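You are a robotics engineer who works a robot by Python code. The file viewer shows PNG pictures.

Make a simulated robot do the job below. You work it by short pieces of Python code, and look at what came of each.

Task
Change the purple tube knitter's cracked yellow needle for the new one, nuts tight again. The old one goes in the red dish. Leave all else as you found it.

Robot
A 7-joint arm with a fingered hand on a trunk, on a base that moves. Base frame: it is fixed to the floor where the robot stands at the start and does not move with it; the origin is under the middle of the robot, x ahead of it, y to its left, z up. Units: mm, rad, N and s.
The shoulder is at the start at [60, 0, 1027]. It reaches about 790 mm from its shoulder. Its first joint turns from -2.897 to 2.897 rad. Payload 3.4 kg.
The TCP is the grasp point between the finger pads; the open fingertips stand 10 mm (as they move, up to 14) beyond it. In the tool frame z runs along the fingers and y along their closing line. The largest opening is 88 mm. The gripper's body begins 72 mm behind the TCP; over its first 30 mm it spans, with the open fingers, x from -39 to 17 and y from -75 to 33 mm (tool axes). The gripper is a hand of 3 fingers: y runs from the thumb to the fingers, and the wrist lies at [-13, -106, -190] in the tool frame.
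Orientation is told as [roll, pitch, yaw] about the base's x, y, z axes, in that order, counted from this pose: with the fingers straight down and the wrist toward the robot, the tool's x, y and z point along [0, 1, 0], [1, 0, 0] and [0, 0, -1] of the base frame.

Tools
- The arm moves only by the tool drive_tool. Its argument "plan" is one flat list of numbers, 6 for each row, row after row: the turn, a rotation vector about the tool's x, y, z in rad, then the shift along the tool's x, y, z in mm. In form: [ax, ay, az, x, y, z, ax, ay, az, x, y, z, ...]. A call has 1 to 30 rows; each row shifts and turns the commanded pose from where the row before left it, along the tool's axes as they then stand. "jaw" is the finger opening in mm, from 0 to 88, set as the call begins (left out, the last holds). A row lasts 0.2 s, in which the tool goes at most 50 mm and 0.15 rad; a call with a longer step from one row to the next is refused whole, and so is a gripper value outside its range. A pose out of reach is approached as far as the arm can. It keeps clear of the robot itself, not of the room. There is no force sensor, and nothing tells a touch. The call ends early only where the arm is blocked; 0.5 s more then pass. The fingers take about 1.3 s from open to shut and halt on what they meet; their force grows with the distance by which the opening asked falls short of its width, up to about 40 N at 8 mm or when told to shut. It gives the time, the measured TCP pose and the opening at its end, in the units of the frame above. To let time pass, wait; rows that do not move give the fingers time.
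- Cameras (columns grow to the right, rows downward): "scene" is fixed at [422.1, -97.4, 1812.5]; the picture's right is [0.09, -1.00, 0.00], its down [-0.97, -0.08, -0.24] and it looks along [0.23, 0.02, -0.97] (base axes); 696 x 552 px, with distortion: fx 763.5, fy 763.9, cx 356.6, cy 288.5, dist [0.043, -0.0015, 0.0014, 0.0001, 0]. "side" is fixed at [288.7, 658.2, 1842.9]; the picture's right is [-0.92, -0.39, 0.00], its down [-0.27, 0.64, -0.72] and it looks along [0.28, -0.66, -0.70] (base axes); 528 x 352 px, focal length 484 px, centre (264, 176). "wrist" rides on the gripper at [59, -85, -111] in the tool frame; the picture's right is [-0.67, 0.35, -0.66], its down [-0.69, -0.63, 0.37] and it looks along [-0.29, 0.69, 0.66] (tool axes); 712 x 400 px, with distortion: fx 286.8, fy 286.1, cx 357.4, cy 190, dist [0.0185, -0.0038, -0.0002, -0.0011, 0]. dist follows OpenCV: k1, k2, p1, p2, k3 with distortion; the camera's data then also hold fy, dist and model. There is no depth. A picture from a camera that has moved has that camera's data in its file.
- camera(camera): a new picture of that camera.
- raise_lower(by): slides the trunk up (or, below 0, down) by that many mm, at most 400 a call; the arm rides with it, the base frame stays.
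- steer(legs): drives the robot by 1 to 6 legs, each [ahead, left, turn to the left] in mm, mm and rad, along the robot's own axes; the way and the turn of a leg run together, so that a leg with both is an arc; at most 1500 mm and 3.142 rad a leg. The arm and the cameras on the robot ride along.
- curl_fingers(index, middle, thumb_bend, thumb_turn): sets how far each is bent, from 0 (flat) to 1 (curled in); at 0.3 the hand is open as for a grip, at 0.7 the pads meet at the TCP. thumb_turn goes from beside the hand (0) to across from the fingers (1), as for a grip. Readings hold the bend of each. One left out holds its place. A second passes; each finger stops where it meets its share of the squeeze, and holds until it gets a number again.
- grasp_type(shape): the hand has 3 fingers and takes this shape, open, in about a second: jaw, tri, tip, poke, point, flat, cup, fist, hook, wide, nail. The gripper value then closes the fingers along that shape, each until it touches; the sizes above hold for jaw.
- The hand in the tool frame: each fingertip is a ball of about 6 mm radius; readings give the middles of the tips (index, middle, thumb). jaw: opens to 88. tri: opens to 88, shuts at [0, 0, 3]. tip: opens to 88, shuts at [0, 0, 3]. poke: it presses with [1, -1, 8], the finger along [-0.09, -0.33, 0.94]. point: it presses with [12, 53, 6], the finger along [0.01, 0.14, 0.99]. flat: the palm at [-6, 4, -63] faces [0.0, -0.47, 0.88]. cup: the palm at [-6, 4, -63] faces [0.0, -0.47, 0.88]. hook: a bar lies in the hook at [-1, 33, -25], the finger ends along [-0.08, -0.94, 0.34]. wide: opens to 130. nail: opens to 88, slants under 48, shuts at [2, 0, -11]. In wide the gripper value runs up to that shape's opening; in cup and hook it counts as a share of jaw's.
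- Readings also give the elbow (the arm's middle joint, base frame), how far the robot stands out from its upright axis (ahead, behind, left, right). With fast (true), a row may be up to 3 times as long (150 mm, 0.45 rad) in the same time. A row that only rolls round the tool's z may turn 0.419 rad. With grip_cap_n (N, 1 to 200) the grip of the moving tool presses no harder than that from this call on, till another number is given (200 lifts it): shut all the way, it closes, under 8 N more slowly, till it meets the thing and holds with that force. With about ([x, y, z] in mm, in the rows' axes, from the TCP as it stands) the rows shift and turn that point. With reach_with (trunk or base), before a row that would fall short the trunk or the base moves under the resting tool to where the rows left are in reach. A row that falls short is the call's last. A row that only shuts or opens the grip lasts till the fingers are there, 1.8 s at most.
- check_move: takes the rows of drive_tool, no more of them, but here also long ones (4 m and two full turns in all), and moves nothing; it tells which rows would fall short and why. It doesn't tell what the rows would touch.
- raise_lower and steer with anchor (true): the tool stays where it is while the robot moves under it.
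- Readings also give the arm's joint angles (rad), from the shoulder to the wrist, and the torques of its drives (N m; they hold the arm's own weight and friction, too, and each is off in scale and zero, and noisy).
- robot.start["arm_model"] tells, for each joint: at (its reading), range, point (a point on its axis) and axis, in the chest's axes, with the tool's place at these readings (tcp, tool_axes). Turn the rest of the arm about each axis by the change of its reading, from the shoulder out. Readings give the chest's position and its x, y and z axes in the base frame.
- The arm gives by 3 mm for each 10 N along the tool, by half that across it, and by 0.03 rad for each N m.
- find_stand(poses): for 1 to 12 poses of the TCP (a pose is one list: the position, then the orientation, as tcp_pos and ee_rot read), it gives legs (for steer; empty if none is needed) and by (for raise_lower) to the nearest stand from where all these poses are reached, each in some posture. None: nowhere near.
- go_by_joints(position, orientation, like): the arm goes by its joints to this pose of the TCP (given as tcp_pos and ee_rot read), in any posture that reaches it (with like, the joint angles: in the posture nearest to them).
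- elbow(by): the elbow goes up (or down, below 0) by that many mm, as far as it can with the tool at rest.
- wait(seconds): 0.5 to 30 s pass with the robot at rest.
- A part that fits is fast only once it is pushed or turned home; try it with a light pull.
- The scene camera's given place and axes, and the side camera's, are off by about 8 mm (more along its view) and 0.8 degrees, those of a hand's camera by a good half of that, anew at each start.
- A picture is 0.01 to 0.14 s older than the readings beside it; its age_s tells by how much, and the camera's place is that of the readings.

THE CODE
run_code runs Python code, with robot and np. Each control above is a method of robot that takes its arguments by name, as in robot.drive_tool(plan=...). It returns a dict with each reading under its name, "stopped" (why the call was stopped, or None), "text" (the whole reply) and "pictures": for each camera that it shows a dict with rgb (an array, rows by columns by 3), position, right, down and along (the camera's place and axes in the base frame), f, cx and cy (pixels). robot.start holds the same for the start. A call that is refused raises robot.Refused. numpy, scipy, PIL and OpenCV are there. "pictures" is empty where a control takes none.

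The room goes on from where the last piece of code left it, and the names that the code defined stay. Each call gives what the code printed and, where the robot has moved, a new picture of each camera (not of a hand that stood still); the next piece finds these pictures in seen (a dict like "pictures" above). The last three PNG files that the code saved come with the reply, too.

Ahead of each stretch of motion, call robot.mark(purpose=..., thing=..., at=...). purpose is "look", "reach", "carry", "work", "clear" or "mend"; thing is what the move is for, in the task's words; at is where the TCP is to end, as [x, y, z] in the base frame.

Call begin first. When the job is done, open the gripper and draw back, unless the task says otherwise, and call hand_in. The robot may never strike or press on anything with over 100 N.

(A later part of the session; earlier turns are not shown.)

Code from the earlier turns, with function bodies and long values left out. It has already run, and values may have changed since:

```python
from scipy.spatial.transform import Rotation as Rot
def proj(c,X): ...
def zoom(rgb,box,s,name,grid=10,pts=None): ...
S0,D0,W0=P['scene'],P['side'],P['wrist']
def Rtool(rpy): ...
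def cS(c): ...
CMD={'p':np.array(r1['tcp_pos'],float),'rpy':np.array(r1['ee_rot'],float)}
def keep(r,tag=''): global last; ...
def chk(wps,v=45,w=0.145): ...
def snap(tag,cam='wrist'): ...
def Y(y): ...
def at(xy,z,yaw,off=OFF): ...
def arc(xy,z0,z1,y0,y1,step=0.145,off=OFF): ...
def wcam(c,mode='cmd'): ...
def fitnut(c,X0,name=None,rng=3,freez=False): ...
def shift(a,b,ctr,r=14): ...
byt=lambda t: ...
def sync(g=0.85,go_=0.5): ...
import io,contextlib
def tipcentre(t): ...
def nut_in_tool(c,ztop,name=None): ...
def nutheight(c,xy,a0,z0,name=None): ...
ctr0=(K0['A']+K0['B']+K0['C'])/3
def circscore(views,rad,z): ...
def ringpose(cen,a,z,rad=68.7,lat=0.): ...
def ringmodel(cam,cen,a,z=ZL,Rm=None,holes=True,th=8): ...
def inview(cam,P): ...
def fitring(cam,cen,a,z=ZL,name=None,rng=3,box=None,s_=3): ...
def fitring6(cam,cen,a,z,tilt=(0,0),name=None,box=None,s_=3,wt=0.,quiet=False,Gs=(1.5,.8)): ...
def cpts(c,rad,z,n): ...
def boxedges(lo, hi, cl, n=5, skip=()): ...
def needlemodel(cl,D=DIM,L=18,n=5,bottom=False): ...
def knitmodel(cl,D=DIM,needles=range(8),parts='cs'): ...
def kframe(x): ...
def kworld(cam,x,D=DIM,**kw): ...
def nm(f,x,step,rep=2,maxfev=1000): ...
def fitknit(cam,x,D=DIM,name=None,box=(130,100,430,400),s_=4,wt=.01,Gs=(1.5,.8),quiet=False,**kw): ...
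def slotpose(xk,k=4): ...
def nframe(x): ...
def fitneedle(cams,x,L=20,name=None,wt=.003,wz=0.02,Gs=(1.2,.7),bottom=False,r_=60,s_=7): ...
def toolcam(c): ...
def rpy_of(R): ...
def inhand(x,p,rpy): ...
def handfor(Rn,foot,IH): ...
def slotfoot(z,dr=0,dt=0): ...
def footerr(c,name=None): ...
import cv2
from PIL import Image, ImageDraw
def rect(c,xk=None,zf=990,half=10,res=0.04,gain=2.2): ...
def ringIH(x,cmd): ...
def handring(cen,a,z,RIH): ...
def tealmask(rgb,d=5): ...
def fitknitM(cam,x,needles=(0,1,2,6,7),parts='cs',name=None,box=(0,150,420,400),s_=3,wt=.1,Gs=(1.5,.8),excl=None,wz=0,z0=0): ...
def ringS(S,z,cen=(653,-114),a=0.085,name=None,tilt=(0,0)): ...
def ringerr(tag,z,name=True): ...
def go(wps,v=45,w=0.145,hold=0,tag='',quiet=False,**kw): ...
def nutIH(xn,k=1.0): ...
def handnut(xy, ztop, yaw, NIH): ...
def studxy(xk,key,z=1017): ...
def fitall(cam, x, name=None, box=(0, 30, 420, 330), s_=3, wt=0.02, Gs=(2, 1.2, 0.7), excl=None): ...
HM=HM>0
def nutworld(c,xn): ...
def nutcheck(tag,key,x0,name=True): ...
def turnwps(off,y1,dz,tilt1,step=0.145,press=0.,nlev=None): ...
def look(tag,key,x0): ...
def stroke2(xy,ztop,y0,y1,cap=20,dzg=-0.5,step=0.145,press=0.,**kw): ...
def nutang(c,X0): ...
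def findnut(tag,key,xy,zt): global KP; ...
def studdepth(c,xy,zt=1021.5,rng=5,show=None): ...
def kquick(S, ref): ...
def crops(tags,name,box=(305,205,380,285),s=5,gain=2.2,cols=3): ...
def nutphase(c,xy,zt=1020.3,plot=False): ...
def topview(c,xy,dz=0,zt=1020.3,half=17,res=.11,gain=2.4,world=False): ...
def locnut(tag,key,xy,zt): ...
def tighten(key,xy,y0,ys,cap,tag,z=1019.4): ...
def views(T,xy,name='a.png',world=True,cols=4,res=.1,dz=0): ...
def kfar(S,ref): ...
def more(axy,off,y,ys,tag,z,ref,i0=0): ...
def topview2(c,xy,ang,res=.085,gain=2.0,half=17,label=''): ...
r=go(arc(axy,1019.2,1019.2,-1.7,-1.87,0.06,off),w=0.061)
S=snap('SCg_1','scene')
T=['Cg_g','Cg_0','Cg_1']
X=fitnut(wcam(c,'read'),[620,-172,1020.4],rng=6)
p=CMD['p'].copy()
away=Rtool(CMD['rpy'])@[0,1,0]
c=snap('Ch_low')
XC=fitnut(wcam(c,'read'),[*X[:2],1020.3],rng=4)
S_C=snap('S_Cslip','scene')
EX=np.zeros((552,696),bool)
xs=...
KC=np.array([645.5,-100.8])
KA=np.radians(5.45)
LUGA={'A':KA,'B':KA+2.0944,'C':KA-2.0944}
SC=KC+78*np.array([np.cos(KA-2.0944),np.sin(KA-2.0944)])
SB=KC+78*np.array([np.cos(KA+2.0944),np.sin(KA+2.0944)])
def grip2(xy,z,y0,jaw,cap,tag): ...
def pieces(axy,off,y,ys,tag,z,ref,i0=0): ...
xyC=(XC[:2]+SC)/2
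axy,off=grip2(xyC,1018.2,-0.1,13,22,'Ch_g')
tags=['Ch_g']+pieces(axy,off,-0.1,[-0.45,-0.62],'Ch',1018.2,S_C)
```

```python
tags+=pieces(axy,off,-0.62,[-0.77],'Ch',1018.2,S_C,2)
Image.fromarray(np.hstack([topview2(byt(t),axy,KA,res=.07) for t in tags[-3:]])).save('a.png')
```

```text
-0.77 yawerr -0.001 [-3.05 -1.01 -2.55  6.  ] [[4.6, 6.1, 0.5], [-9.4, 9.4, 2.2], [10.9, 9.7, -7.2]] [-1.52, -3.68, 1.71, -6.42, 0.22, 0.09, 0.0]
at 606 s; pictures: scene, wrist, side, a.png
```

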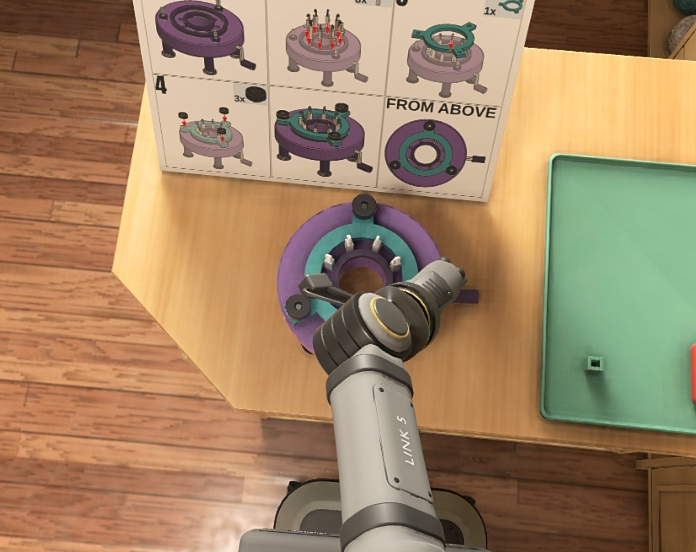

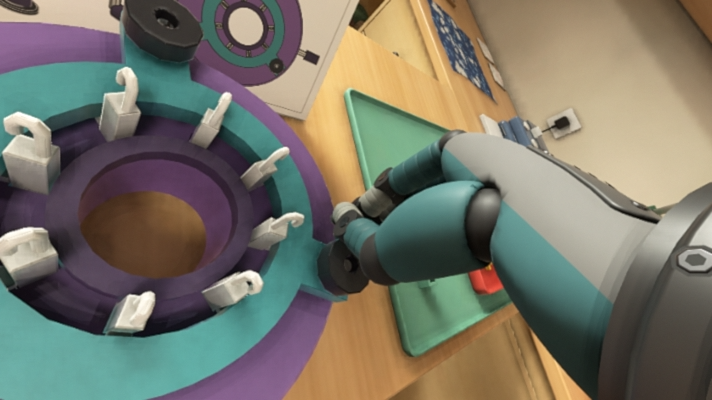

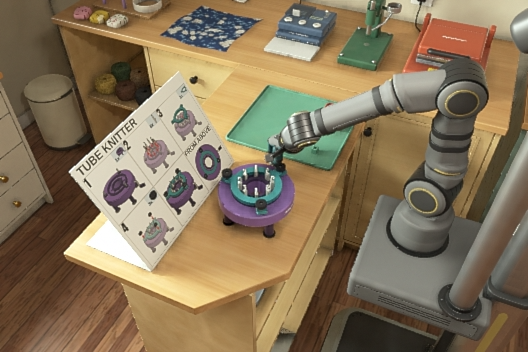

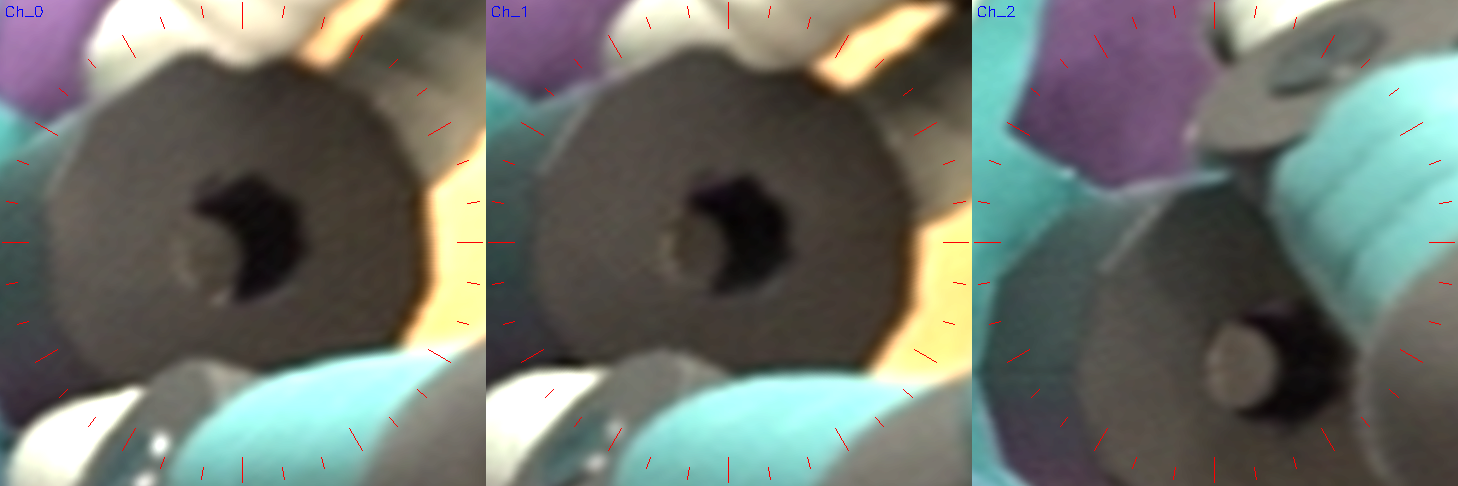

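```python
c=byt('Ch_2'); X=fitnut(wcam(c,'read'),[607,-169,1020.4],'c.png',rng=6)
print('nut in tool',(Rtool(last['ee_rot']).T@(X-np.array(last['tcp_pos']))).round(1))
robot.mark(purpose='clear',thing='nut',at=[617,-175,1048])
p=CMD['p'].copy(); away=Rtool(CMD['rpy'])@[0,1,0]
go([(p+away*4+[0,0,5],CMD['rpy'],8),(p+away*4+[0,0,30],CMD['rpy'],25)],grip_cap_n=8)
c=snap('Ci_up'); XC=fitnut(wcam(c,'read'),[*X[:2],1020.4],rng=4)
sync(.7,1.0)
SBn=np.array([600.3,-37.5])
robot.mark(purpose='reach',thing='nut',at=[float(SBn[0]),float(SBn[1]),1018.2])
wps=[((606,-125,1056),Y(-0.15)),((601,-60,1054),Y(0.4)),at(SBn,1044,0.75),at(SBn,1029,0.85)+(8,)]
t=chk(wps,30,0.15); assert 'every row' in t
go(wps,v=30,w=0.15,jaw=36)
c=snap('Bh_low'); XB=fitnut(wcam(c,'read'),[*SBn,1020.3],rng=4)
S_D=snap('S_Bh','scene')
EX=np.zeros((552,696),bool); cv2.fillPoly(EX.view(np.uint8),[np.array([(260,255),(330,255),(365,275),(400,280),(460,320),(470,552),(260,552)],np.int32)],1)
xs=fitall(cS(S_D),np.r_[643,-101.8,-1.6,np.radians(3)*70,0,0],'b.png',box=(270,185,470,375),s_=5,wt=1,Gs=(2,1.2,.7),excl=EX)
Image.fromarray(np.hstack([topview2(byt('Ch_2'),X[:2],xs[3]/70,res=.07),topview2(byt('Ci_up'),XC[:2],xs[3]/70,res=.07),topview2(c,XB[:2],xs[3]/70,res=.07,gain=1.3)])).save('a.png')
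```

```text
nut [ 607.7  -173.61 1020.4 ] ang 8.8 score 0.533
nut in tool [-7.6 -6.  -1.3]
t 607.0 tcp [614.9, -173.2, 1048.1] rot [-0.005, 0.001, -0.771] err [-2.6  0.9 -0.1] [-0.005  0.001 -0.001] gap 13.9 stop None
nut [ 603.84 -176.91 1020.4 ] ang 11.4 score 0.34
t 610.3 tcp [603.9, -35.5, 1030.0] rot [0.001, -0.009, 0.849] err [4.4 1.3 1. ] [ 0.001 -0.009 -0.001] gap 34.6 stop None
nut [ 604.53  -35.5  1020.3 ] ang 7.6 score 0.762
all [ 638.64 -103.48    2.85] ang 0.25 tilt [-0. -0.] ring [-0.16  0.19 -0.04] score 0.816 315
at 610 s; pictures: scene, wrist, side, c.png, b.png, a.png
```

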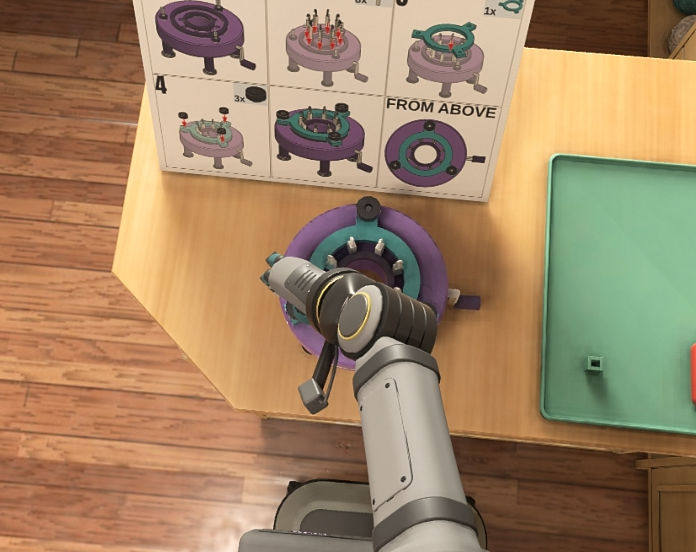

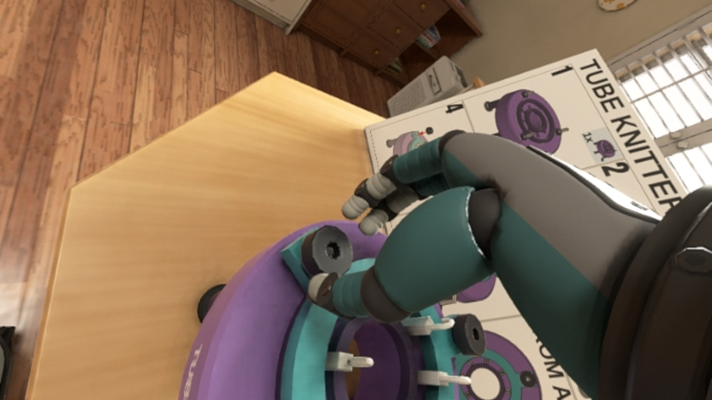

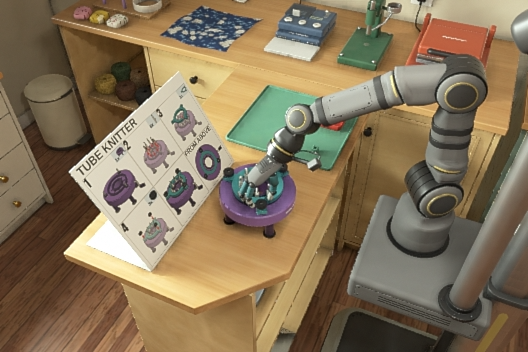

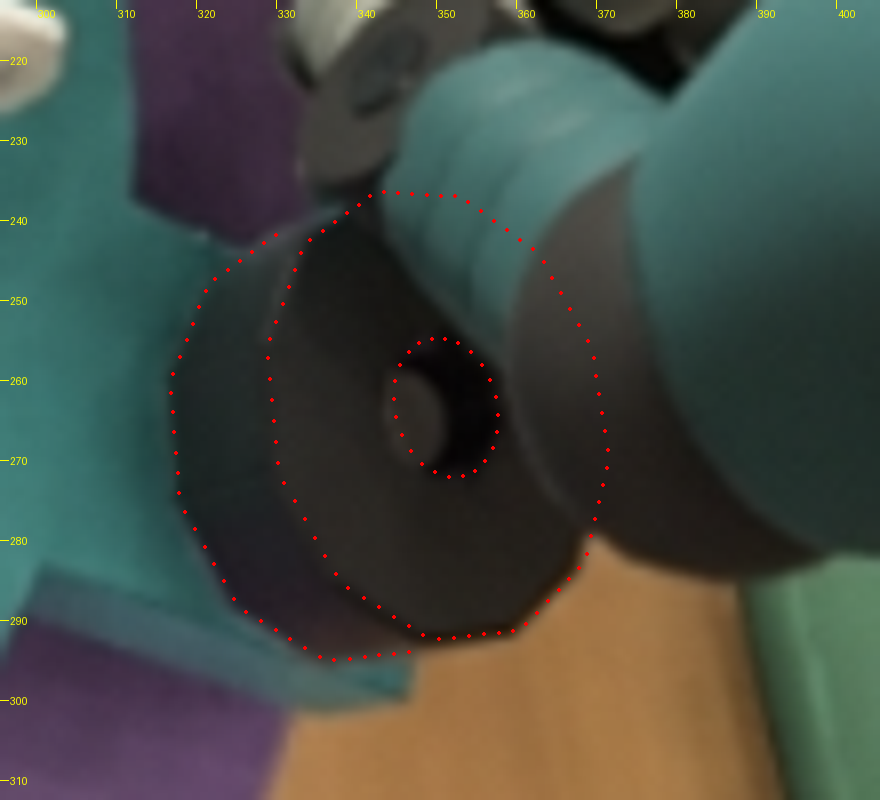

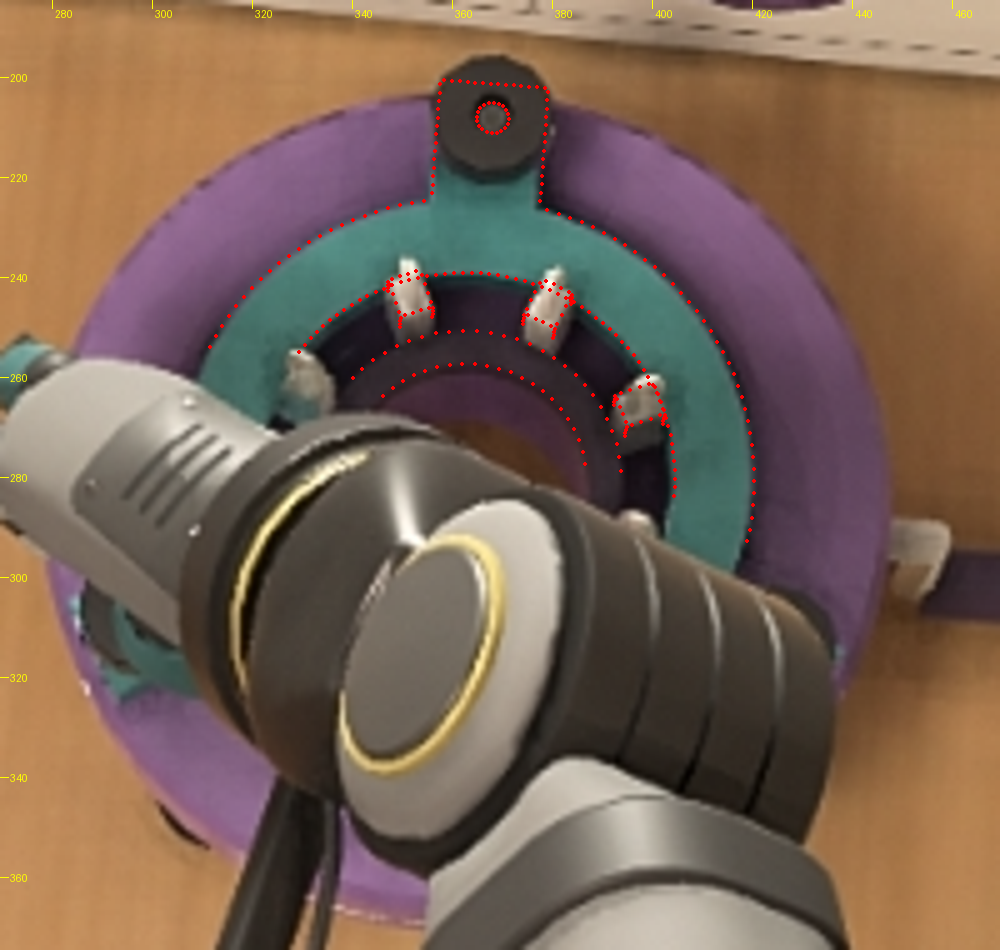

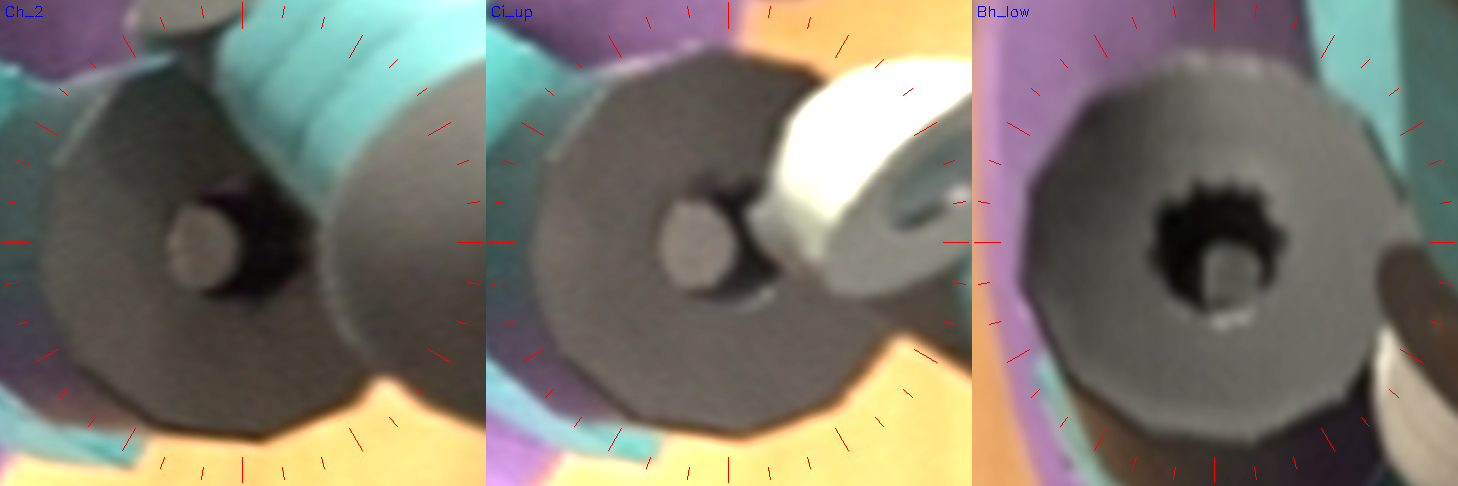

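```python
KC=np.array([639.6,-103.5]); KA=np.radians(0.25); KP=np.r_[KC-ctr0[:2],KA-np.radians(6.15)]
LUGA={'A':KA,'B':KA+2.0944,'C':KA-2.0944}
sync(.85,.8)
robot.mark(purpose='work',thing='nut',at=[float(XB[0]),float(XB[1]),1018.2])
axy,off=grip2(XB[:2]+[-0.4,0],1018.2,0.85,13,22,'Bh_g')
tags=['Bh_g']+pieces(axy,off,0.85,[0.5],'Bh',1018.2,S_D)
print(kfar(byt('SBh_0'),S_D))
Image.fromarray(np.hstack([topview2(byt(t),axy,KA,res=.07,gain=1.3) for t in ['Bh_low']+tags])).save('a.png')
```

```text
err [-3.3 -1.5 -0.6] pic [-1.2 -0.1 -3. ] tips [-1.4 -0.3] 16.7 gap 18.5 axis [601.1 -37.1] [[4.6, 15.2, 3.5], [-8.8, 14.6, 2.6], [-0.6, -17.0, 2.1]] [-0.25, -4.14, 0.82, -6.98, 0.36, -0.09, -0.01]
0.5 yawerr 0.007 [-0.08  0.27 -0.25  4.  ] [[6.6, 14.0, 2.8], [-9.0, 16.3, 2.2], [-3.5, -15.7, 2.1]] [3.13, -4.41, -1.37, -7.32, -0.17, -0.78, 0.06]
[[-0.0, -0.2], [-0.7, 0.1], [-0.1, -0.0], [-0.2, 0.2]]
at 614 s; pictures: scene, wrist, side, a.png
```

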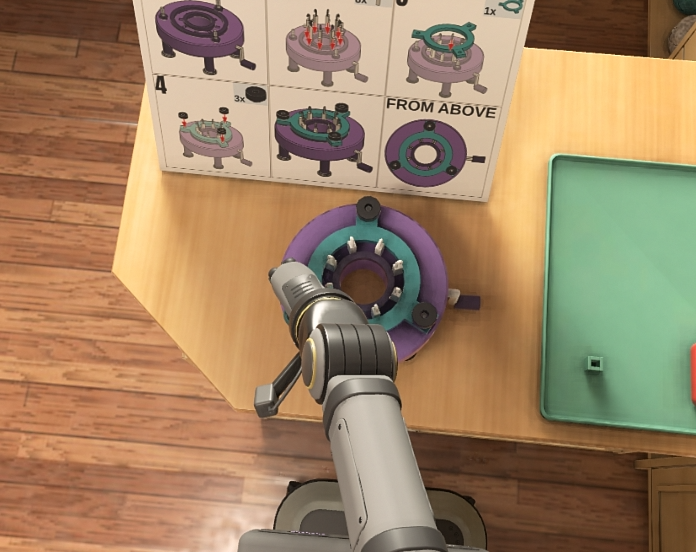

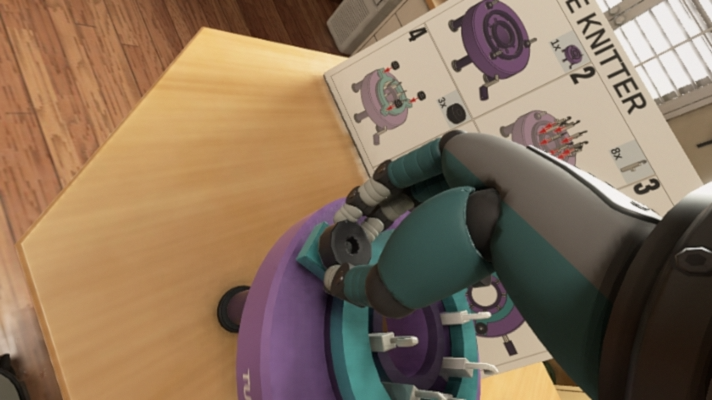

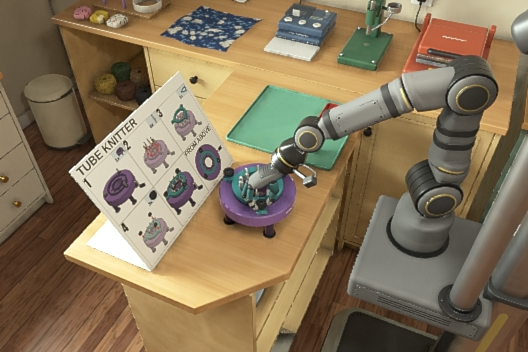

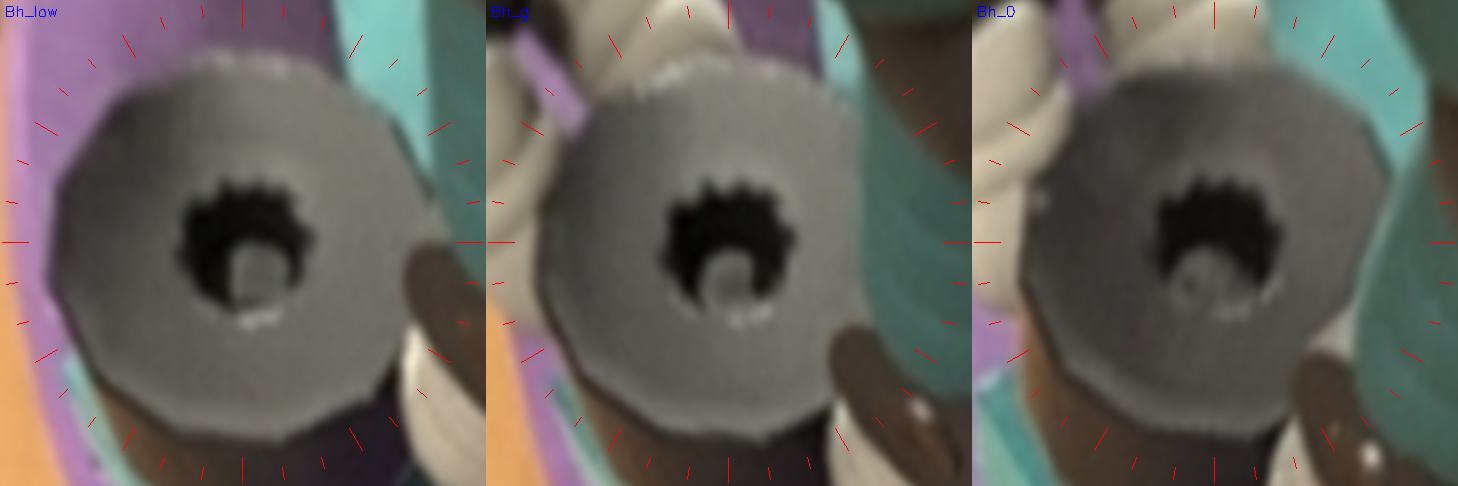

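```python
axy=XB[:2]+[-0.7,-0.2]
tags+=pieces(axy,off,0.5,[0.33],'Bh',1018.2,S_D,1)
print(kfar(byt('SBh_1'),S_D))
Image.fromarray(np.hstack([topview2(byt(t),(601.5,-36.5),KA,res=.07,gain=1.6) for t in tags])).save('a.png')
```

```text
0.33 yawerr 0.011 [-0.15  0.33 -0.32  4.  ] [[7.4, 12.2, 4.2], [-9.0, 16.3, 2.2], [-0.1, -16.7, 1.2]] [4.64, -4.14, -2.89, -8.74, -0.39, -0.79, 0.07]
[[0.0, -0.2], [-0.8, 0.6], [-0.2, -0.0], [-0.3, 0.1]]
at 615 s; pictures: scene, wrist, side, a.png
```

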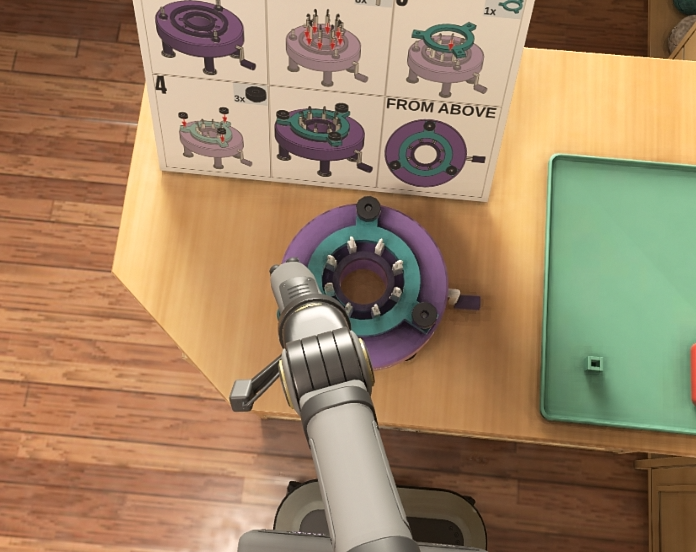

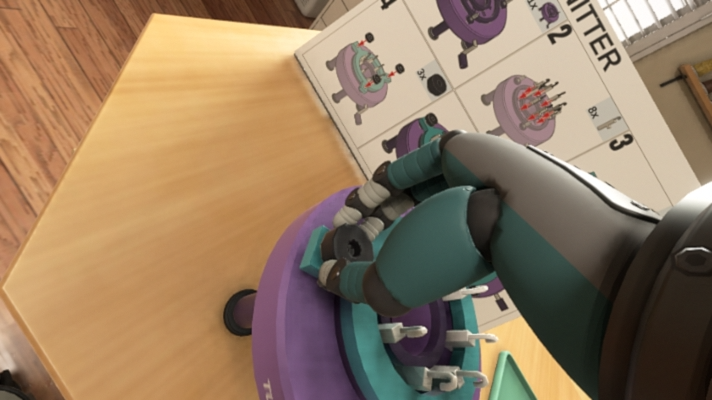

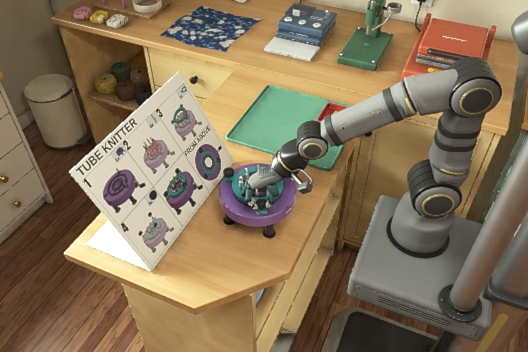

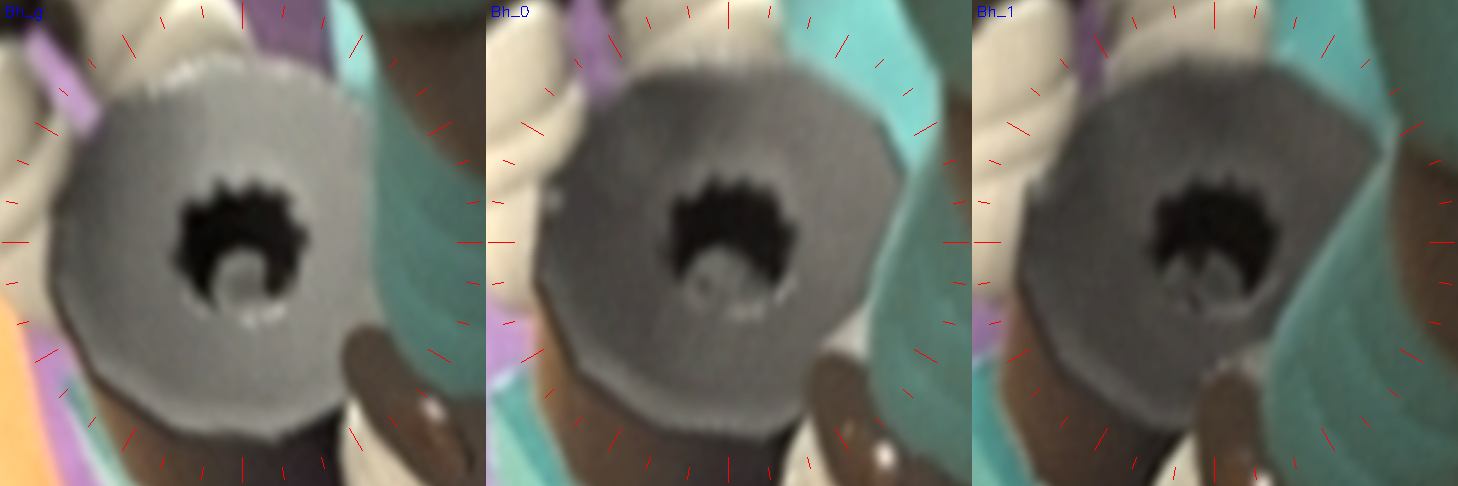

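```python
robot.mark(purpose='clear',thing='nut',at=[520,-250,1170])
go([],hold=1,jaw=37,quiet=True)
p=CMD['p'].copy()
wps=[(p+[0,0,14],CMD['rpy'],14),(p+[0,0,45],CMD['rpy'],30),((570,-100,1120),Y(0.2)),((520,-250,1170),Y(0.0))]
t=chk(wps,42,0.145); print(t[:60]); assert 'every row' in t
go(wps[:2],quiet=True)
cB=snap('B_final')
go(wps[2:],v=42,jaw=80)
S=snap('S_final','scene'); D=snap('D_final','side'); W=snap('W_final')
xs=fitall(cS(S),np.r_[640,-103.5,-1.6,np.radians(0.2)*70,0,0],None,wt=1,Gs=(1.2,.7))
x0_=fitall(cS(S0),np.r_[652.9,-117,-1.6,np.radians(6.15)*70,0,0],None,wt=1,Gs=(1.2,.7))
print('moved',(xs[:2]-x0_[:2]).round(1),np.degrees((xs[3]-x0_[3])/70).round(1))
Image.fromarray(np.hstack([cv2.resize(s_['rgb'][175:385,265:500],None,fx=3.4,fy=3.4,interpolation=cv2.INTER_CUBIC) for s_ in (S0,S)])).save('a.png')
D0=robot.start['pictures']['side']
Image.fromarray(np.hstack([cv2.resize(s_['rgb'][70:250,200:370],None,fx=4.5,fy=4.5,interpolation=cv2.INTER_CUBIC) for s_ in (D0,D)])).save('b.png')
```

```text
every row is in reach
fingertips at the last pose, as now be
t 619.6 tcp [519.8, -250.8, 1171.5] rot [-0.008, 0.0, 0.008] err [-0.2 -0.8  1.5] [-0.008  0.     0.008] gap 80.4 stop None
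all [ 639.94 -103.8     0.04] ang 0.54 tilt [0. 0.] ring [-0.09  0.14  0.02] score 0.829 857
all [ 653.48 -117.05   -2.07] ang 6.11 tilt [-0. -0.] ring [ 0.26 -0.03 -0.01] score 0.84 857
moved [-13.5  13.3] -5.6
at 620 s; pictures: scene, wrist, side, a.png, b.png
```

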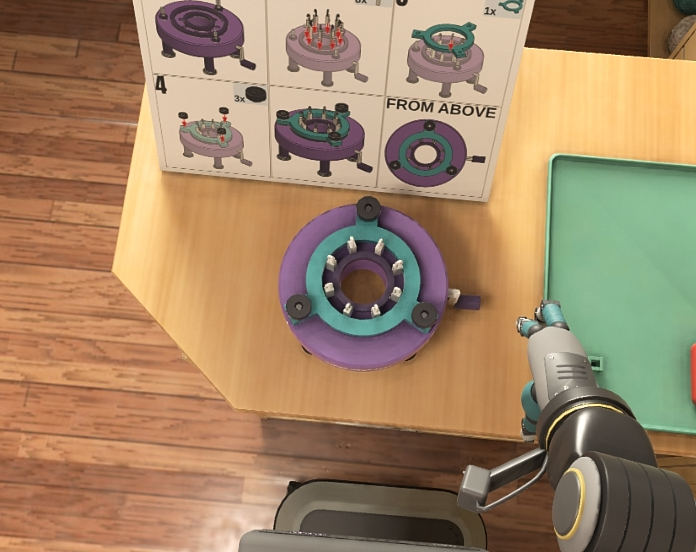

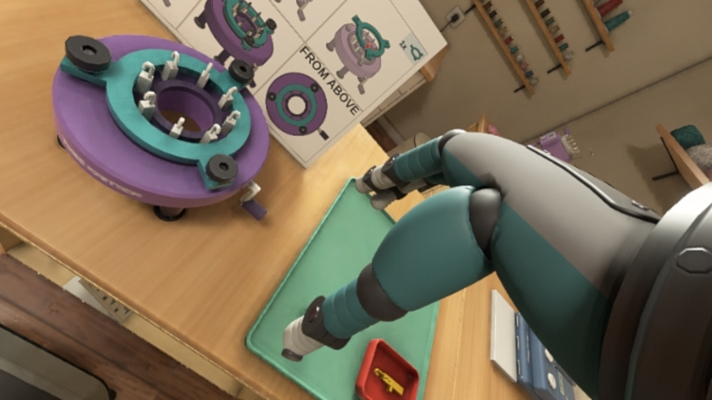

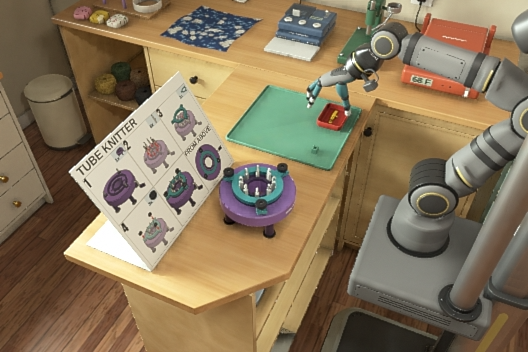

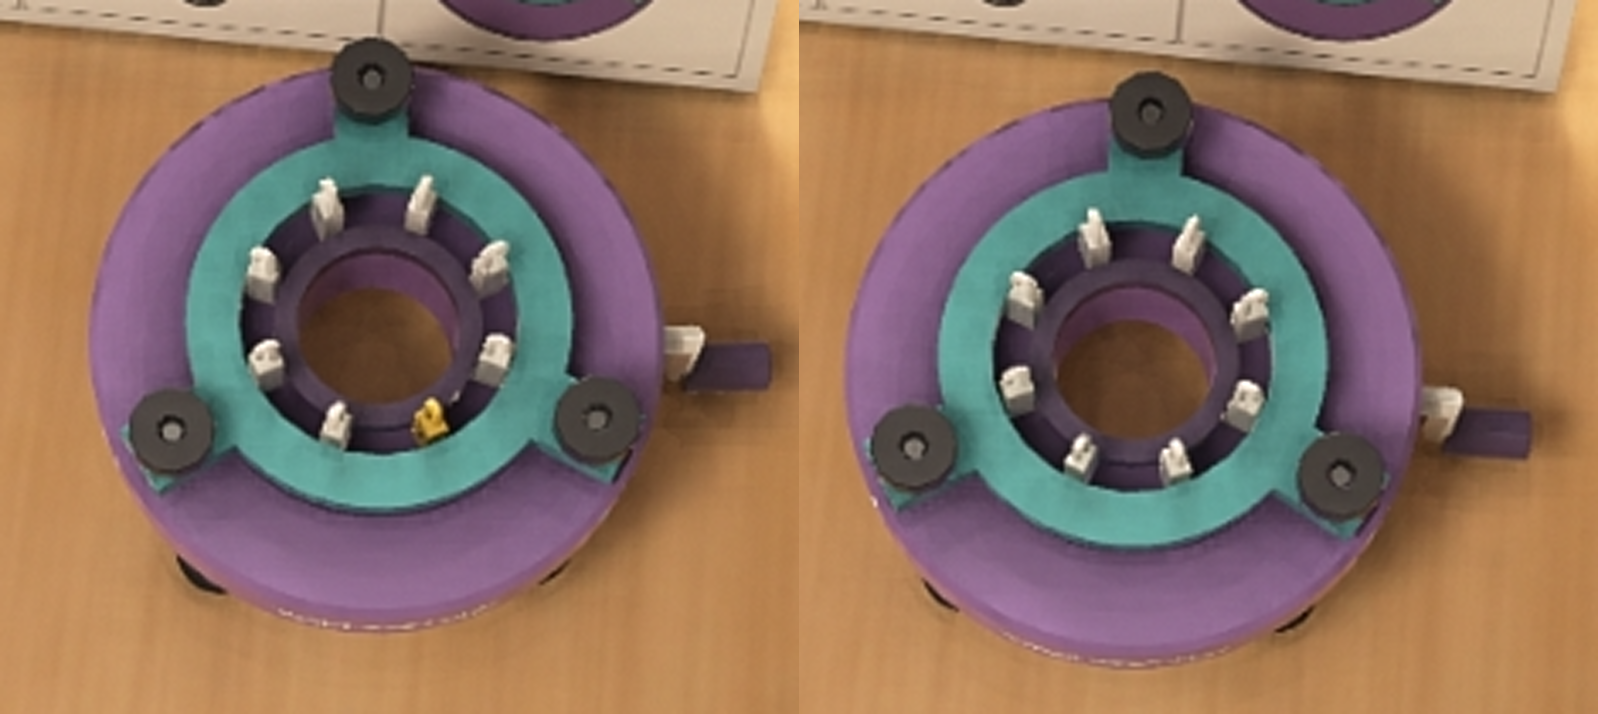

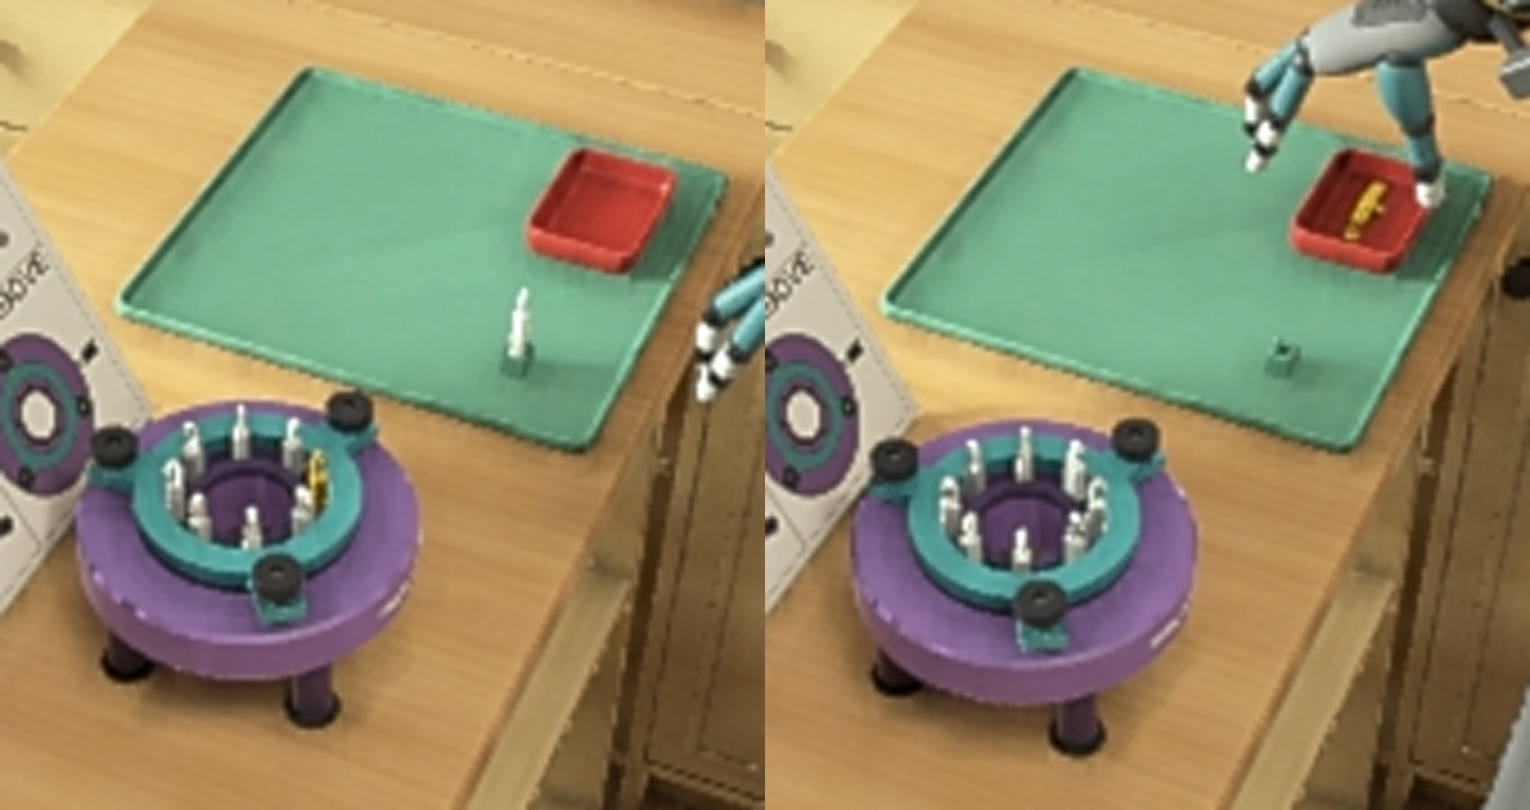

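```python
for t,xy in [('A_low0',(728.2,-111.4)),('A2_l6',(733.5,-105.8)),('A2_h3',(723.4,-98.8)),('B_low0',(607.6,-52.7)),('Bh_low',(604.5,-35.5)),('B_final',(601.5,-36.5)),('C_low',(622,-187.4)),('C_above',(620,-188.8)),('Ch_low',(614.7,-173.8)),('Ch_2',(607.7,-173.6))]:
    print(t,[float(v) for v in studdepth(byt(t),xy,1020.4,4)])
zoom(byt('W_final')['rgb'],(45,20,285,230),5,'a.png')
print(last['text'][:300])
```

```text
A_low0 [4.25, 4.3, 0.8]
A2_l6 [4.31, 3.89, 0.87]
A2_h3 [4.44, 4.69, 0.79]
B_low0 [4.42, 3.92, 0.82]
Bh_low [4.26, 3.8, 0.84]
B_final [4.96, 4.07, 0.66]
C_low [4.4, 4.12, 0.81]
C_above [4.33, 4.1, 0.66]
Ch_low [4.37, 3.99, 0.83]
Ch_2 [5.5, 5.02, 0.91]
t: 619.6
tcp_pos: [519.8, -250.8, 1171.5]
ee_rot: [-0.008, 0.0, 0.008]
finger_gap: 80.4
shape: jaw
bend: [0.33, 0.34, 0.33, 0.98]
fingertips: [[6.1, 45.9, 3.7], [-9.0, 46.2, 3.1], [0.1, -47.1, 1.9]]
joint angles: [-0.131, -0.67, -0.353, 2.154, -0.099, 0.991, -0.208]
joint torques: [-0.49, 0.28, 2.23
at 620 s; pictures: a.png
```

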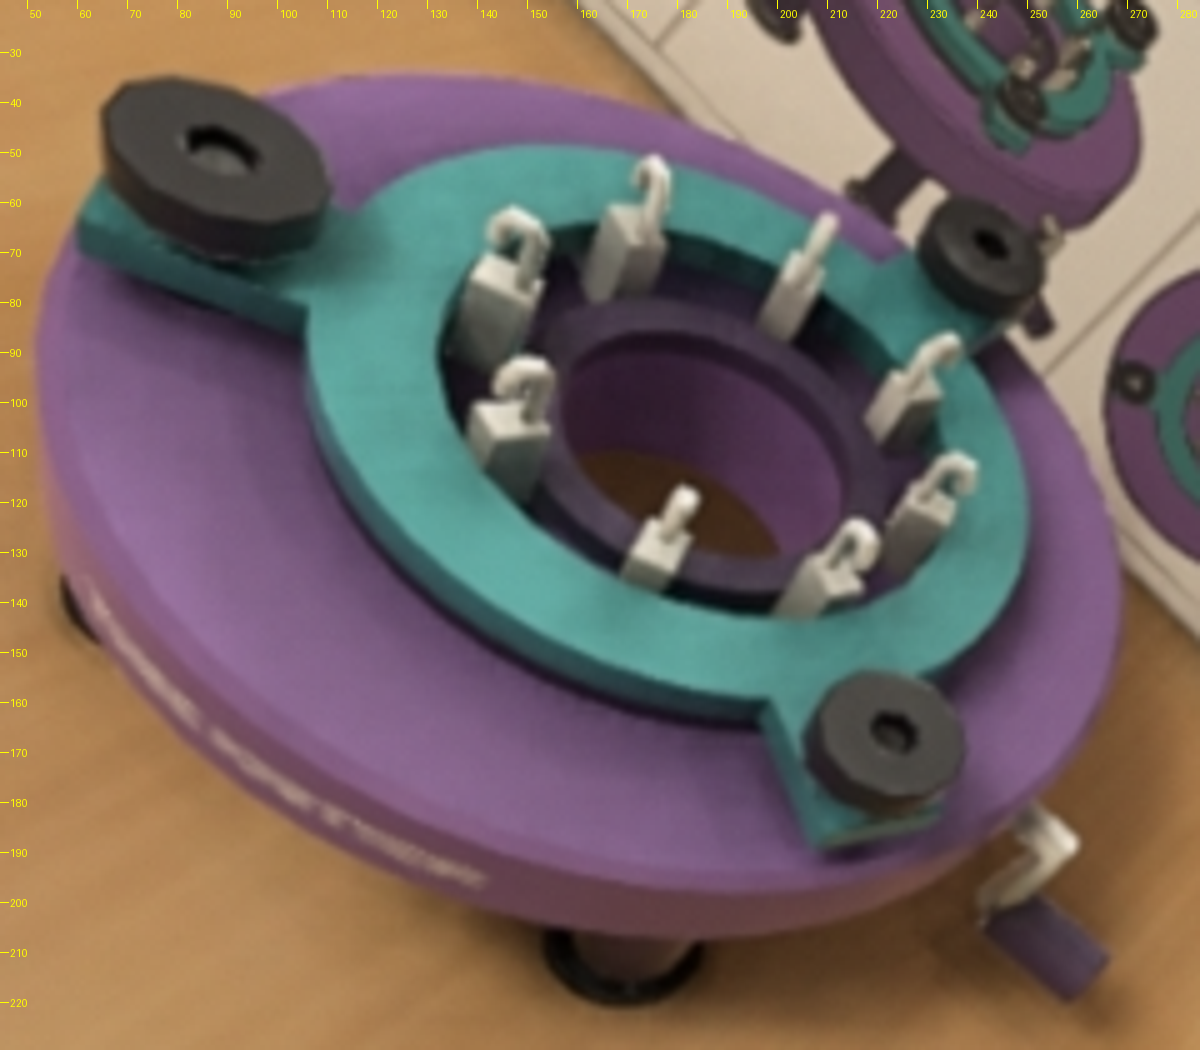

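```python
ims=[topview2(byt(t),xy,0,res=.085,gain=2.0) for t,xy in [('C_above',(620,-188.8)),('Ch_2',(607.7,-173.6)),('Ci_up',(601,-175)),('B_low0',(607.6,-52.7)),('Bh_1',(601.5,-36.5)),('B_final',(601.5,-36.5))]]
Image.fromarray(np.vstack([np.hstack(ims[:3]),np.hstack(ims[3:])])).save('a.png')
print('Ci_up',studdepth(byt('Ci_up'),(601,-175),1020.4,4))
# heights of all three nuts over the ring in the last wrist picture
cam=wcam(byt('W_final'),'read')
xw=fitall(cam,np.r_[640,-103.8,0,np.radians(0.5)*70,0,0],None,excl=HM)
R,o=kframe(xw[:6]); Rr=Rot.from_rotvec([0,0,xw[8]/70]).as_matrix()
for k,key in enumerate('ABC'):
    b=k*2*np.pi/3; P=R@(np.array([78*np.cos(b),78*np.sin(b),20.]))+o
    with contextlib.redirect_stdout(io.StringIO()): X=fitnut(cam,P,rng=2)
    d=X-cam['position']; kk=((P[:2]-X[:2])@d[:2])/(d[:2]@d[:2]); print(key,'top over nominal',round((X+kk*d)[2]-P[2],2))
ims=[]
for s_,x_ in ((S0,x0_),(S,xs)):
    row=[]
    for key in 'ABC':
        u,v=proj(cS(s_),studxy(x_[:6],key,1019))[0]
        M=np.array([[1/14,0,u-14],[0,1/14,v-14]]); row.append(np.clip(cv2.warpAffine(s_['rgb'],M,(392,392),flags=cv2.INTER_LANCZOS4|cv2.WARP_INVERSE_MAP)*1.8,0,255).astype(np.uint8))
    ims.append(np.hstack(row))
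Image.fromarray(np.vstack(ims)).save('b.png')
```

```text
Ci_up (np.float64(5.91), np.float64(4.93), np.float64(0.7))
all [ 640.75 -104.12   -0.93] ang 1.13 tilt [0.09 0.03] ring [0.23 0.38 0.01] score 0.777 849
A top over nominal 0.38
B top over nominal 0.97
C top over nominal 0.46
at 620 s; pictures: a.png, b.png
```

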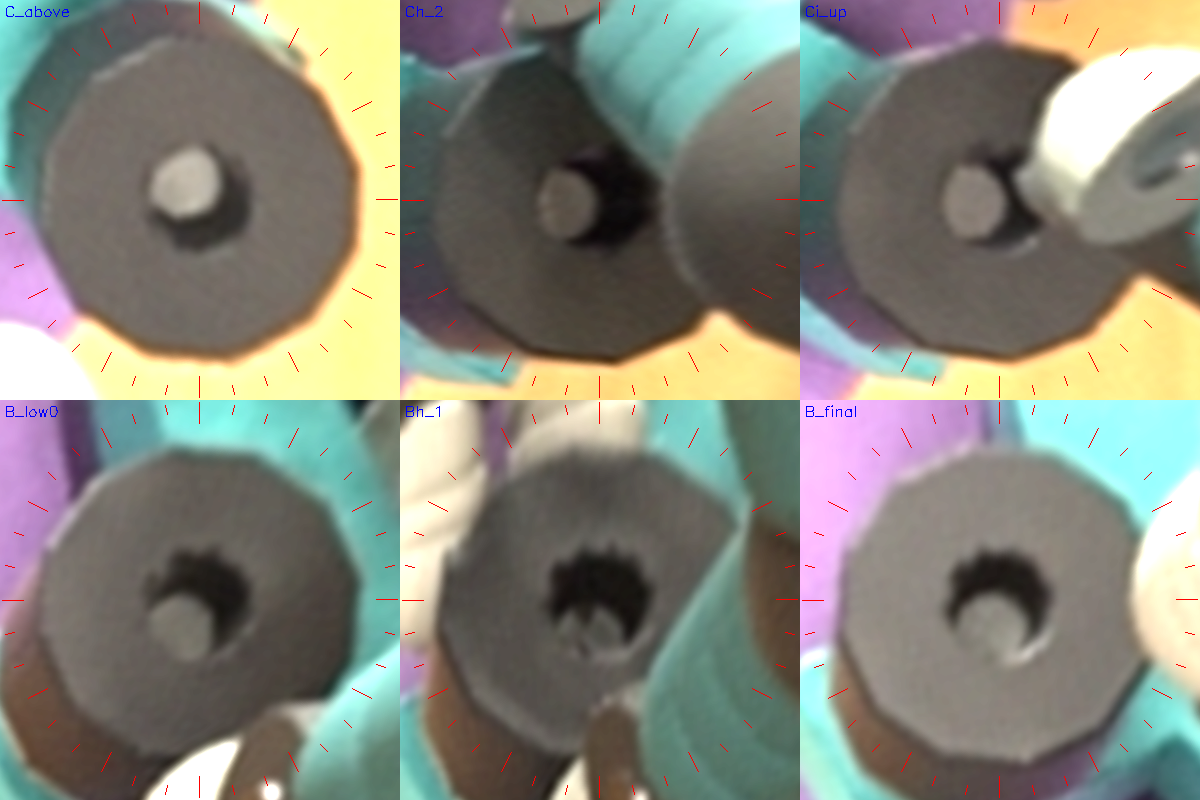

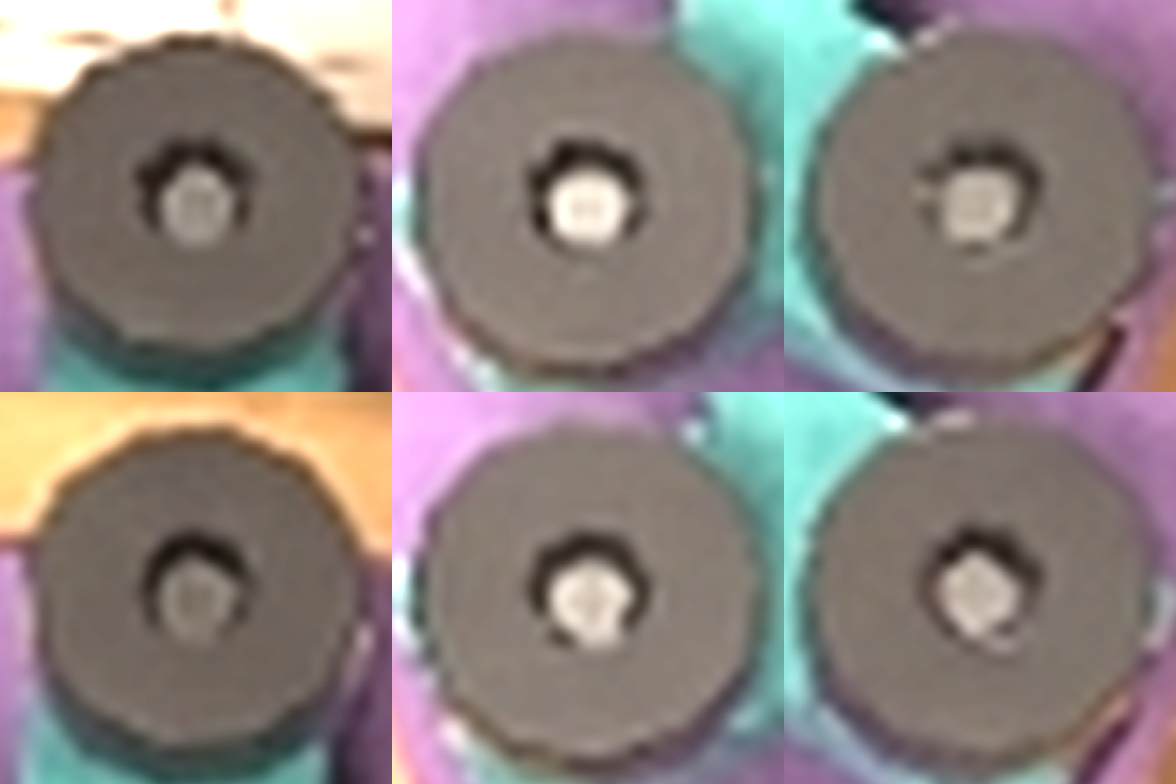

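```python
AM=robot.start['arm_model']; print(AM)
print(list(last.keys()))
```

```text
{'at': [-0.32446, -0.47665, -0.66584, 1.83521, -0.07278, 1.07617, -0.3625], 'range': [[-2.86234, 2.86234], [-1.46608, 2.05949], [-2.56563, 2.56563], [0.03491, 2.56563], [-2.86234, 2.86234], [-2.00713, 2.00713], [-3.00197, 3.00197]], 'point': [[60.7, -0.2, -153.2], [60.8, -0.3, 0.3], [26.9, -11.7, 69.7], [-22.8, -50.8, 244.1], [64.3, -89.9, 288.1], [263.4, -155.8, 312.5], [305.5, -155.8, 256.6]], 'axis': [[-0.0008, 0.0003, -1.0], [-0.3187, 0.9478, 0.0005], [-0.4342, -0.1465, 0.8888], [0.2698, 0.9203, 0.2835], [0.9431, -0.312, 0.1153], [0.2832, 0.935, 0.2135], [0.6012, 0.0003, -0.7991]], 'slides': [False, False, False, False, False, False, False], 'tcp': [369.2, -143.1, 122.6], 'tool_axes': [[-0.0002, 1.0, 0.0003], [1.0, 0.0002, -0.0008], [-0.0008, 0.0003, -1.0]]}
['stopped', 'text', 't', 'tcp_pos', 'ee_rot', 'finger_gap', 'shape', 'bend', 'fingertips', 'joint angles', 'joint torques', 'elbow', "joints allow a turn about the tool's z of", 'trunk travel left (down, up)', 'robot x, y, heading', 'stands out', 'chest position', 'chest axes', 'pictures']
at 620 s; pictures: none, as the robot has not moved
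```

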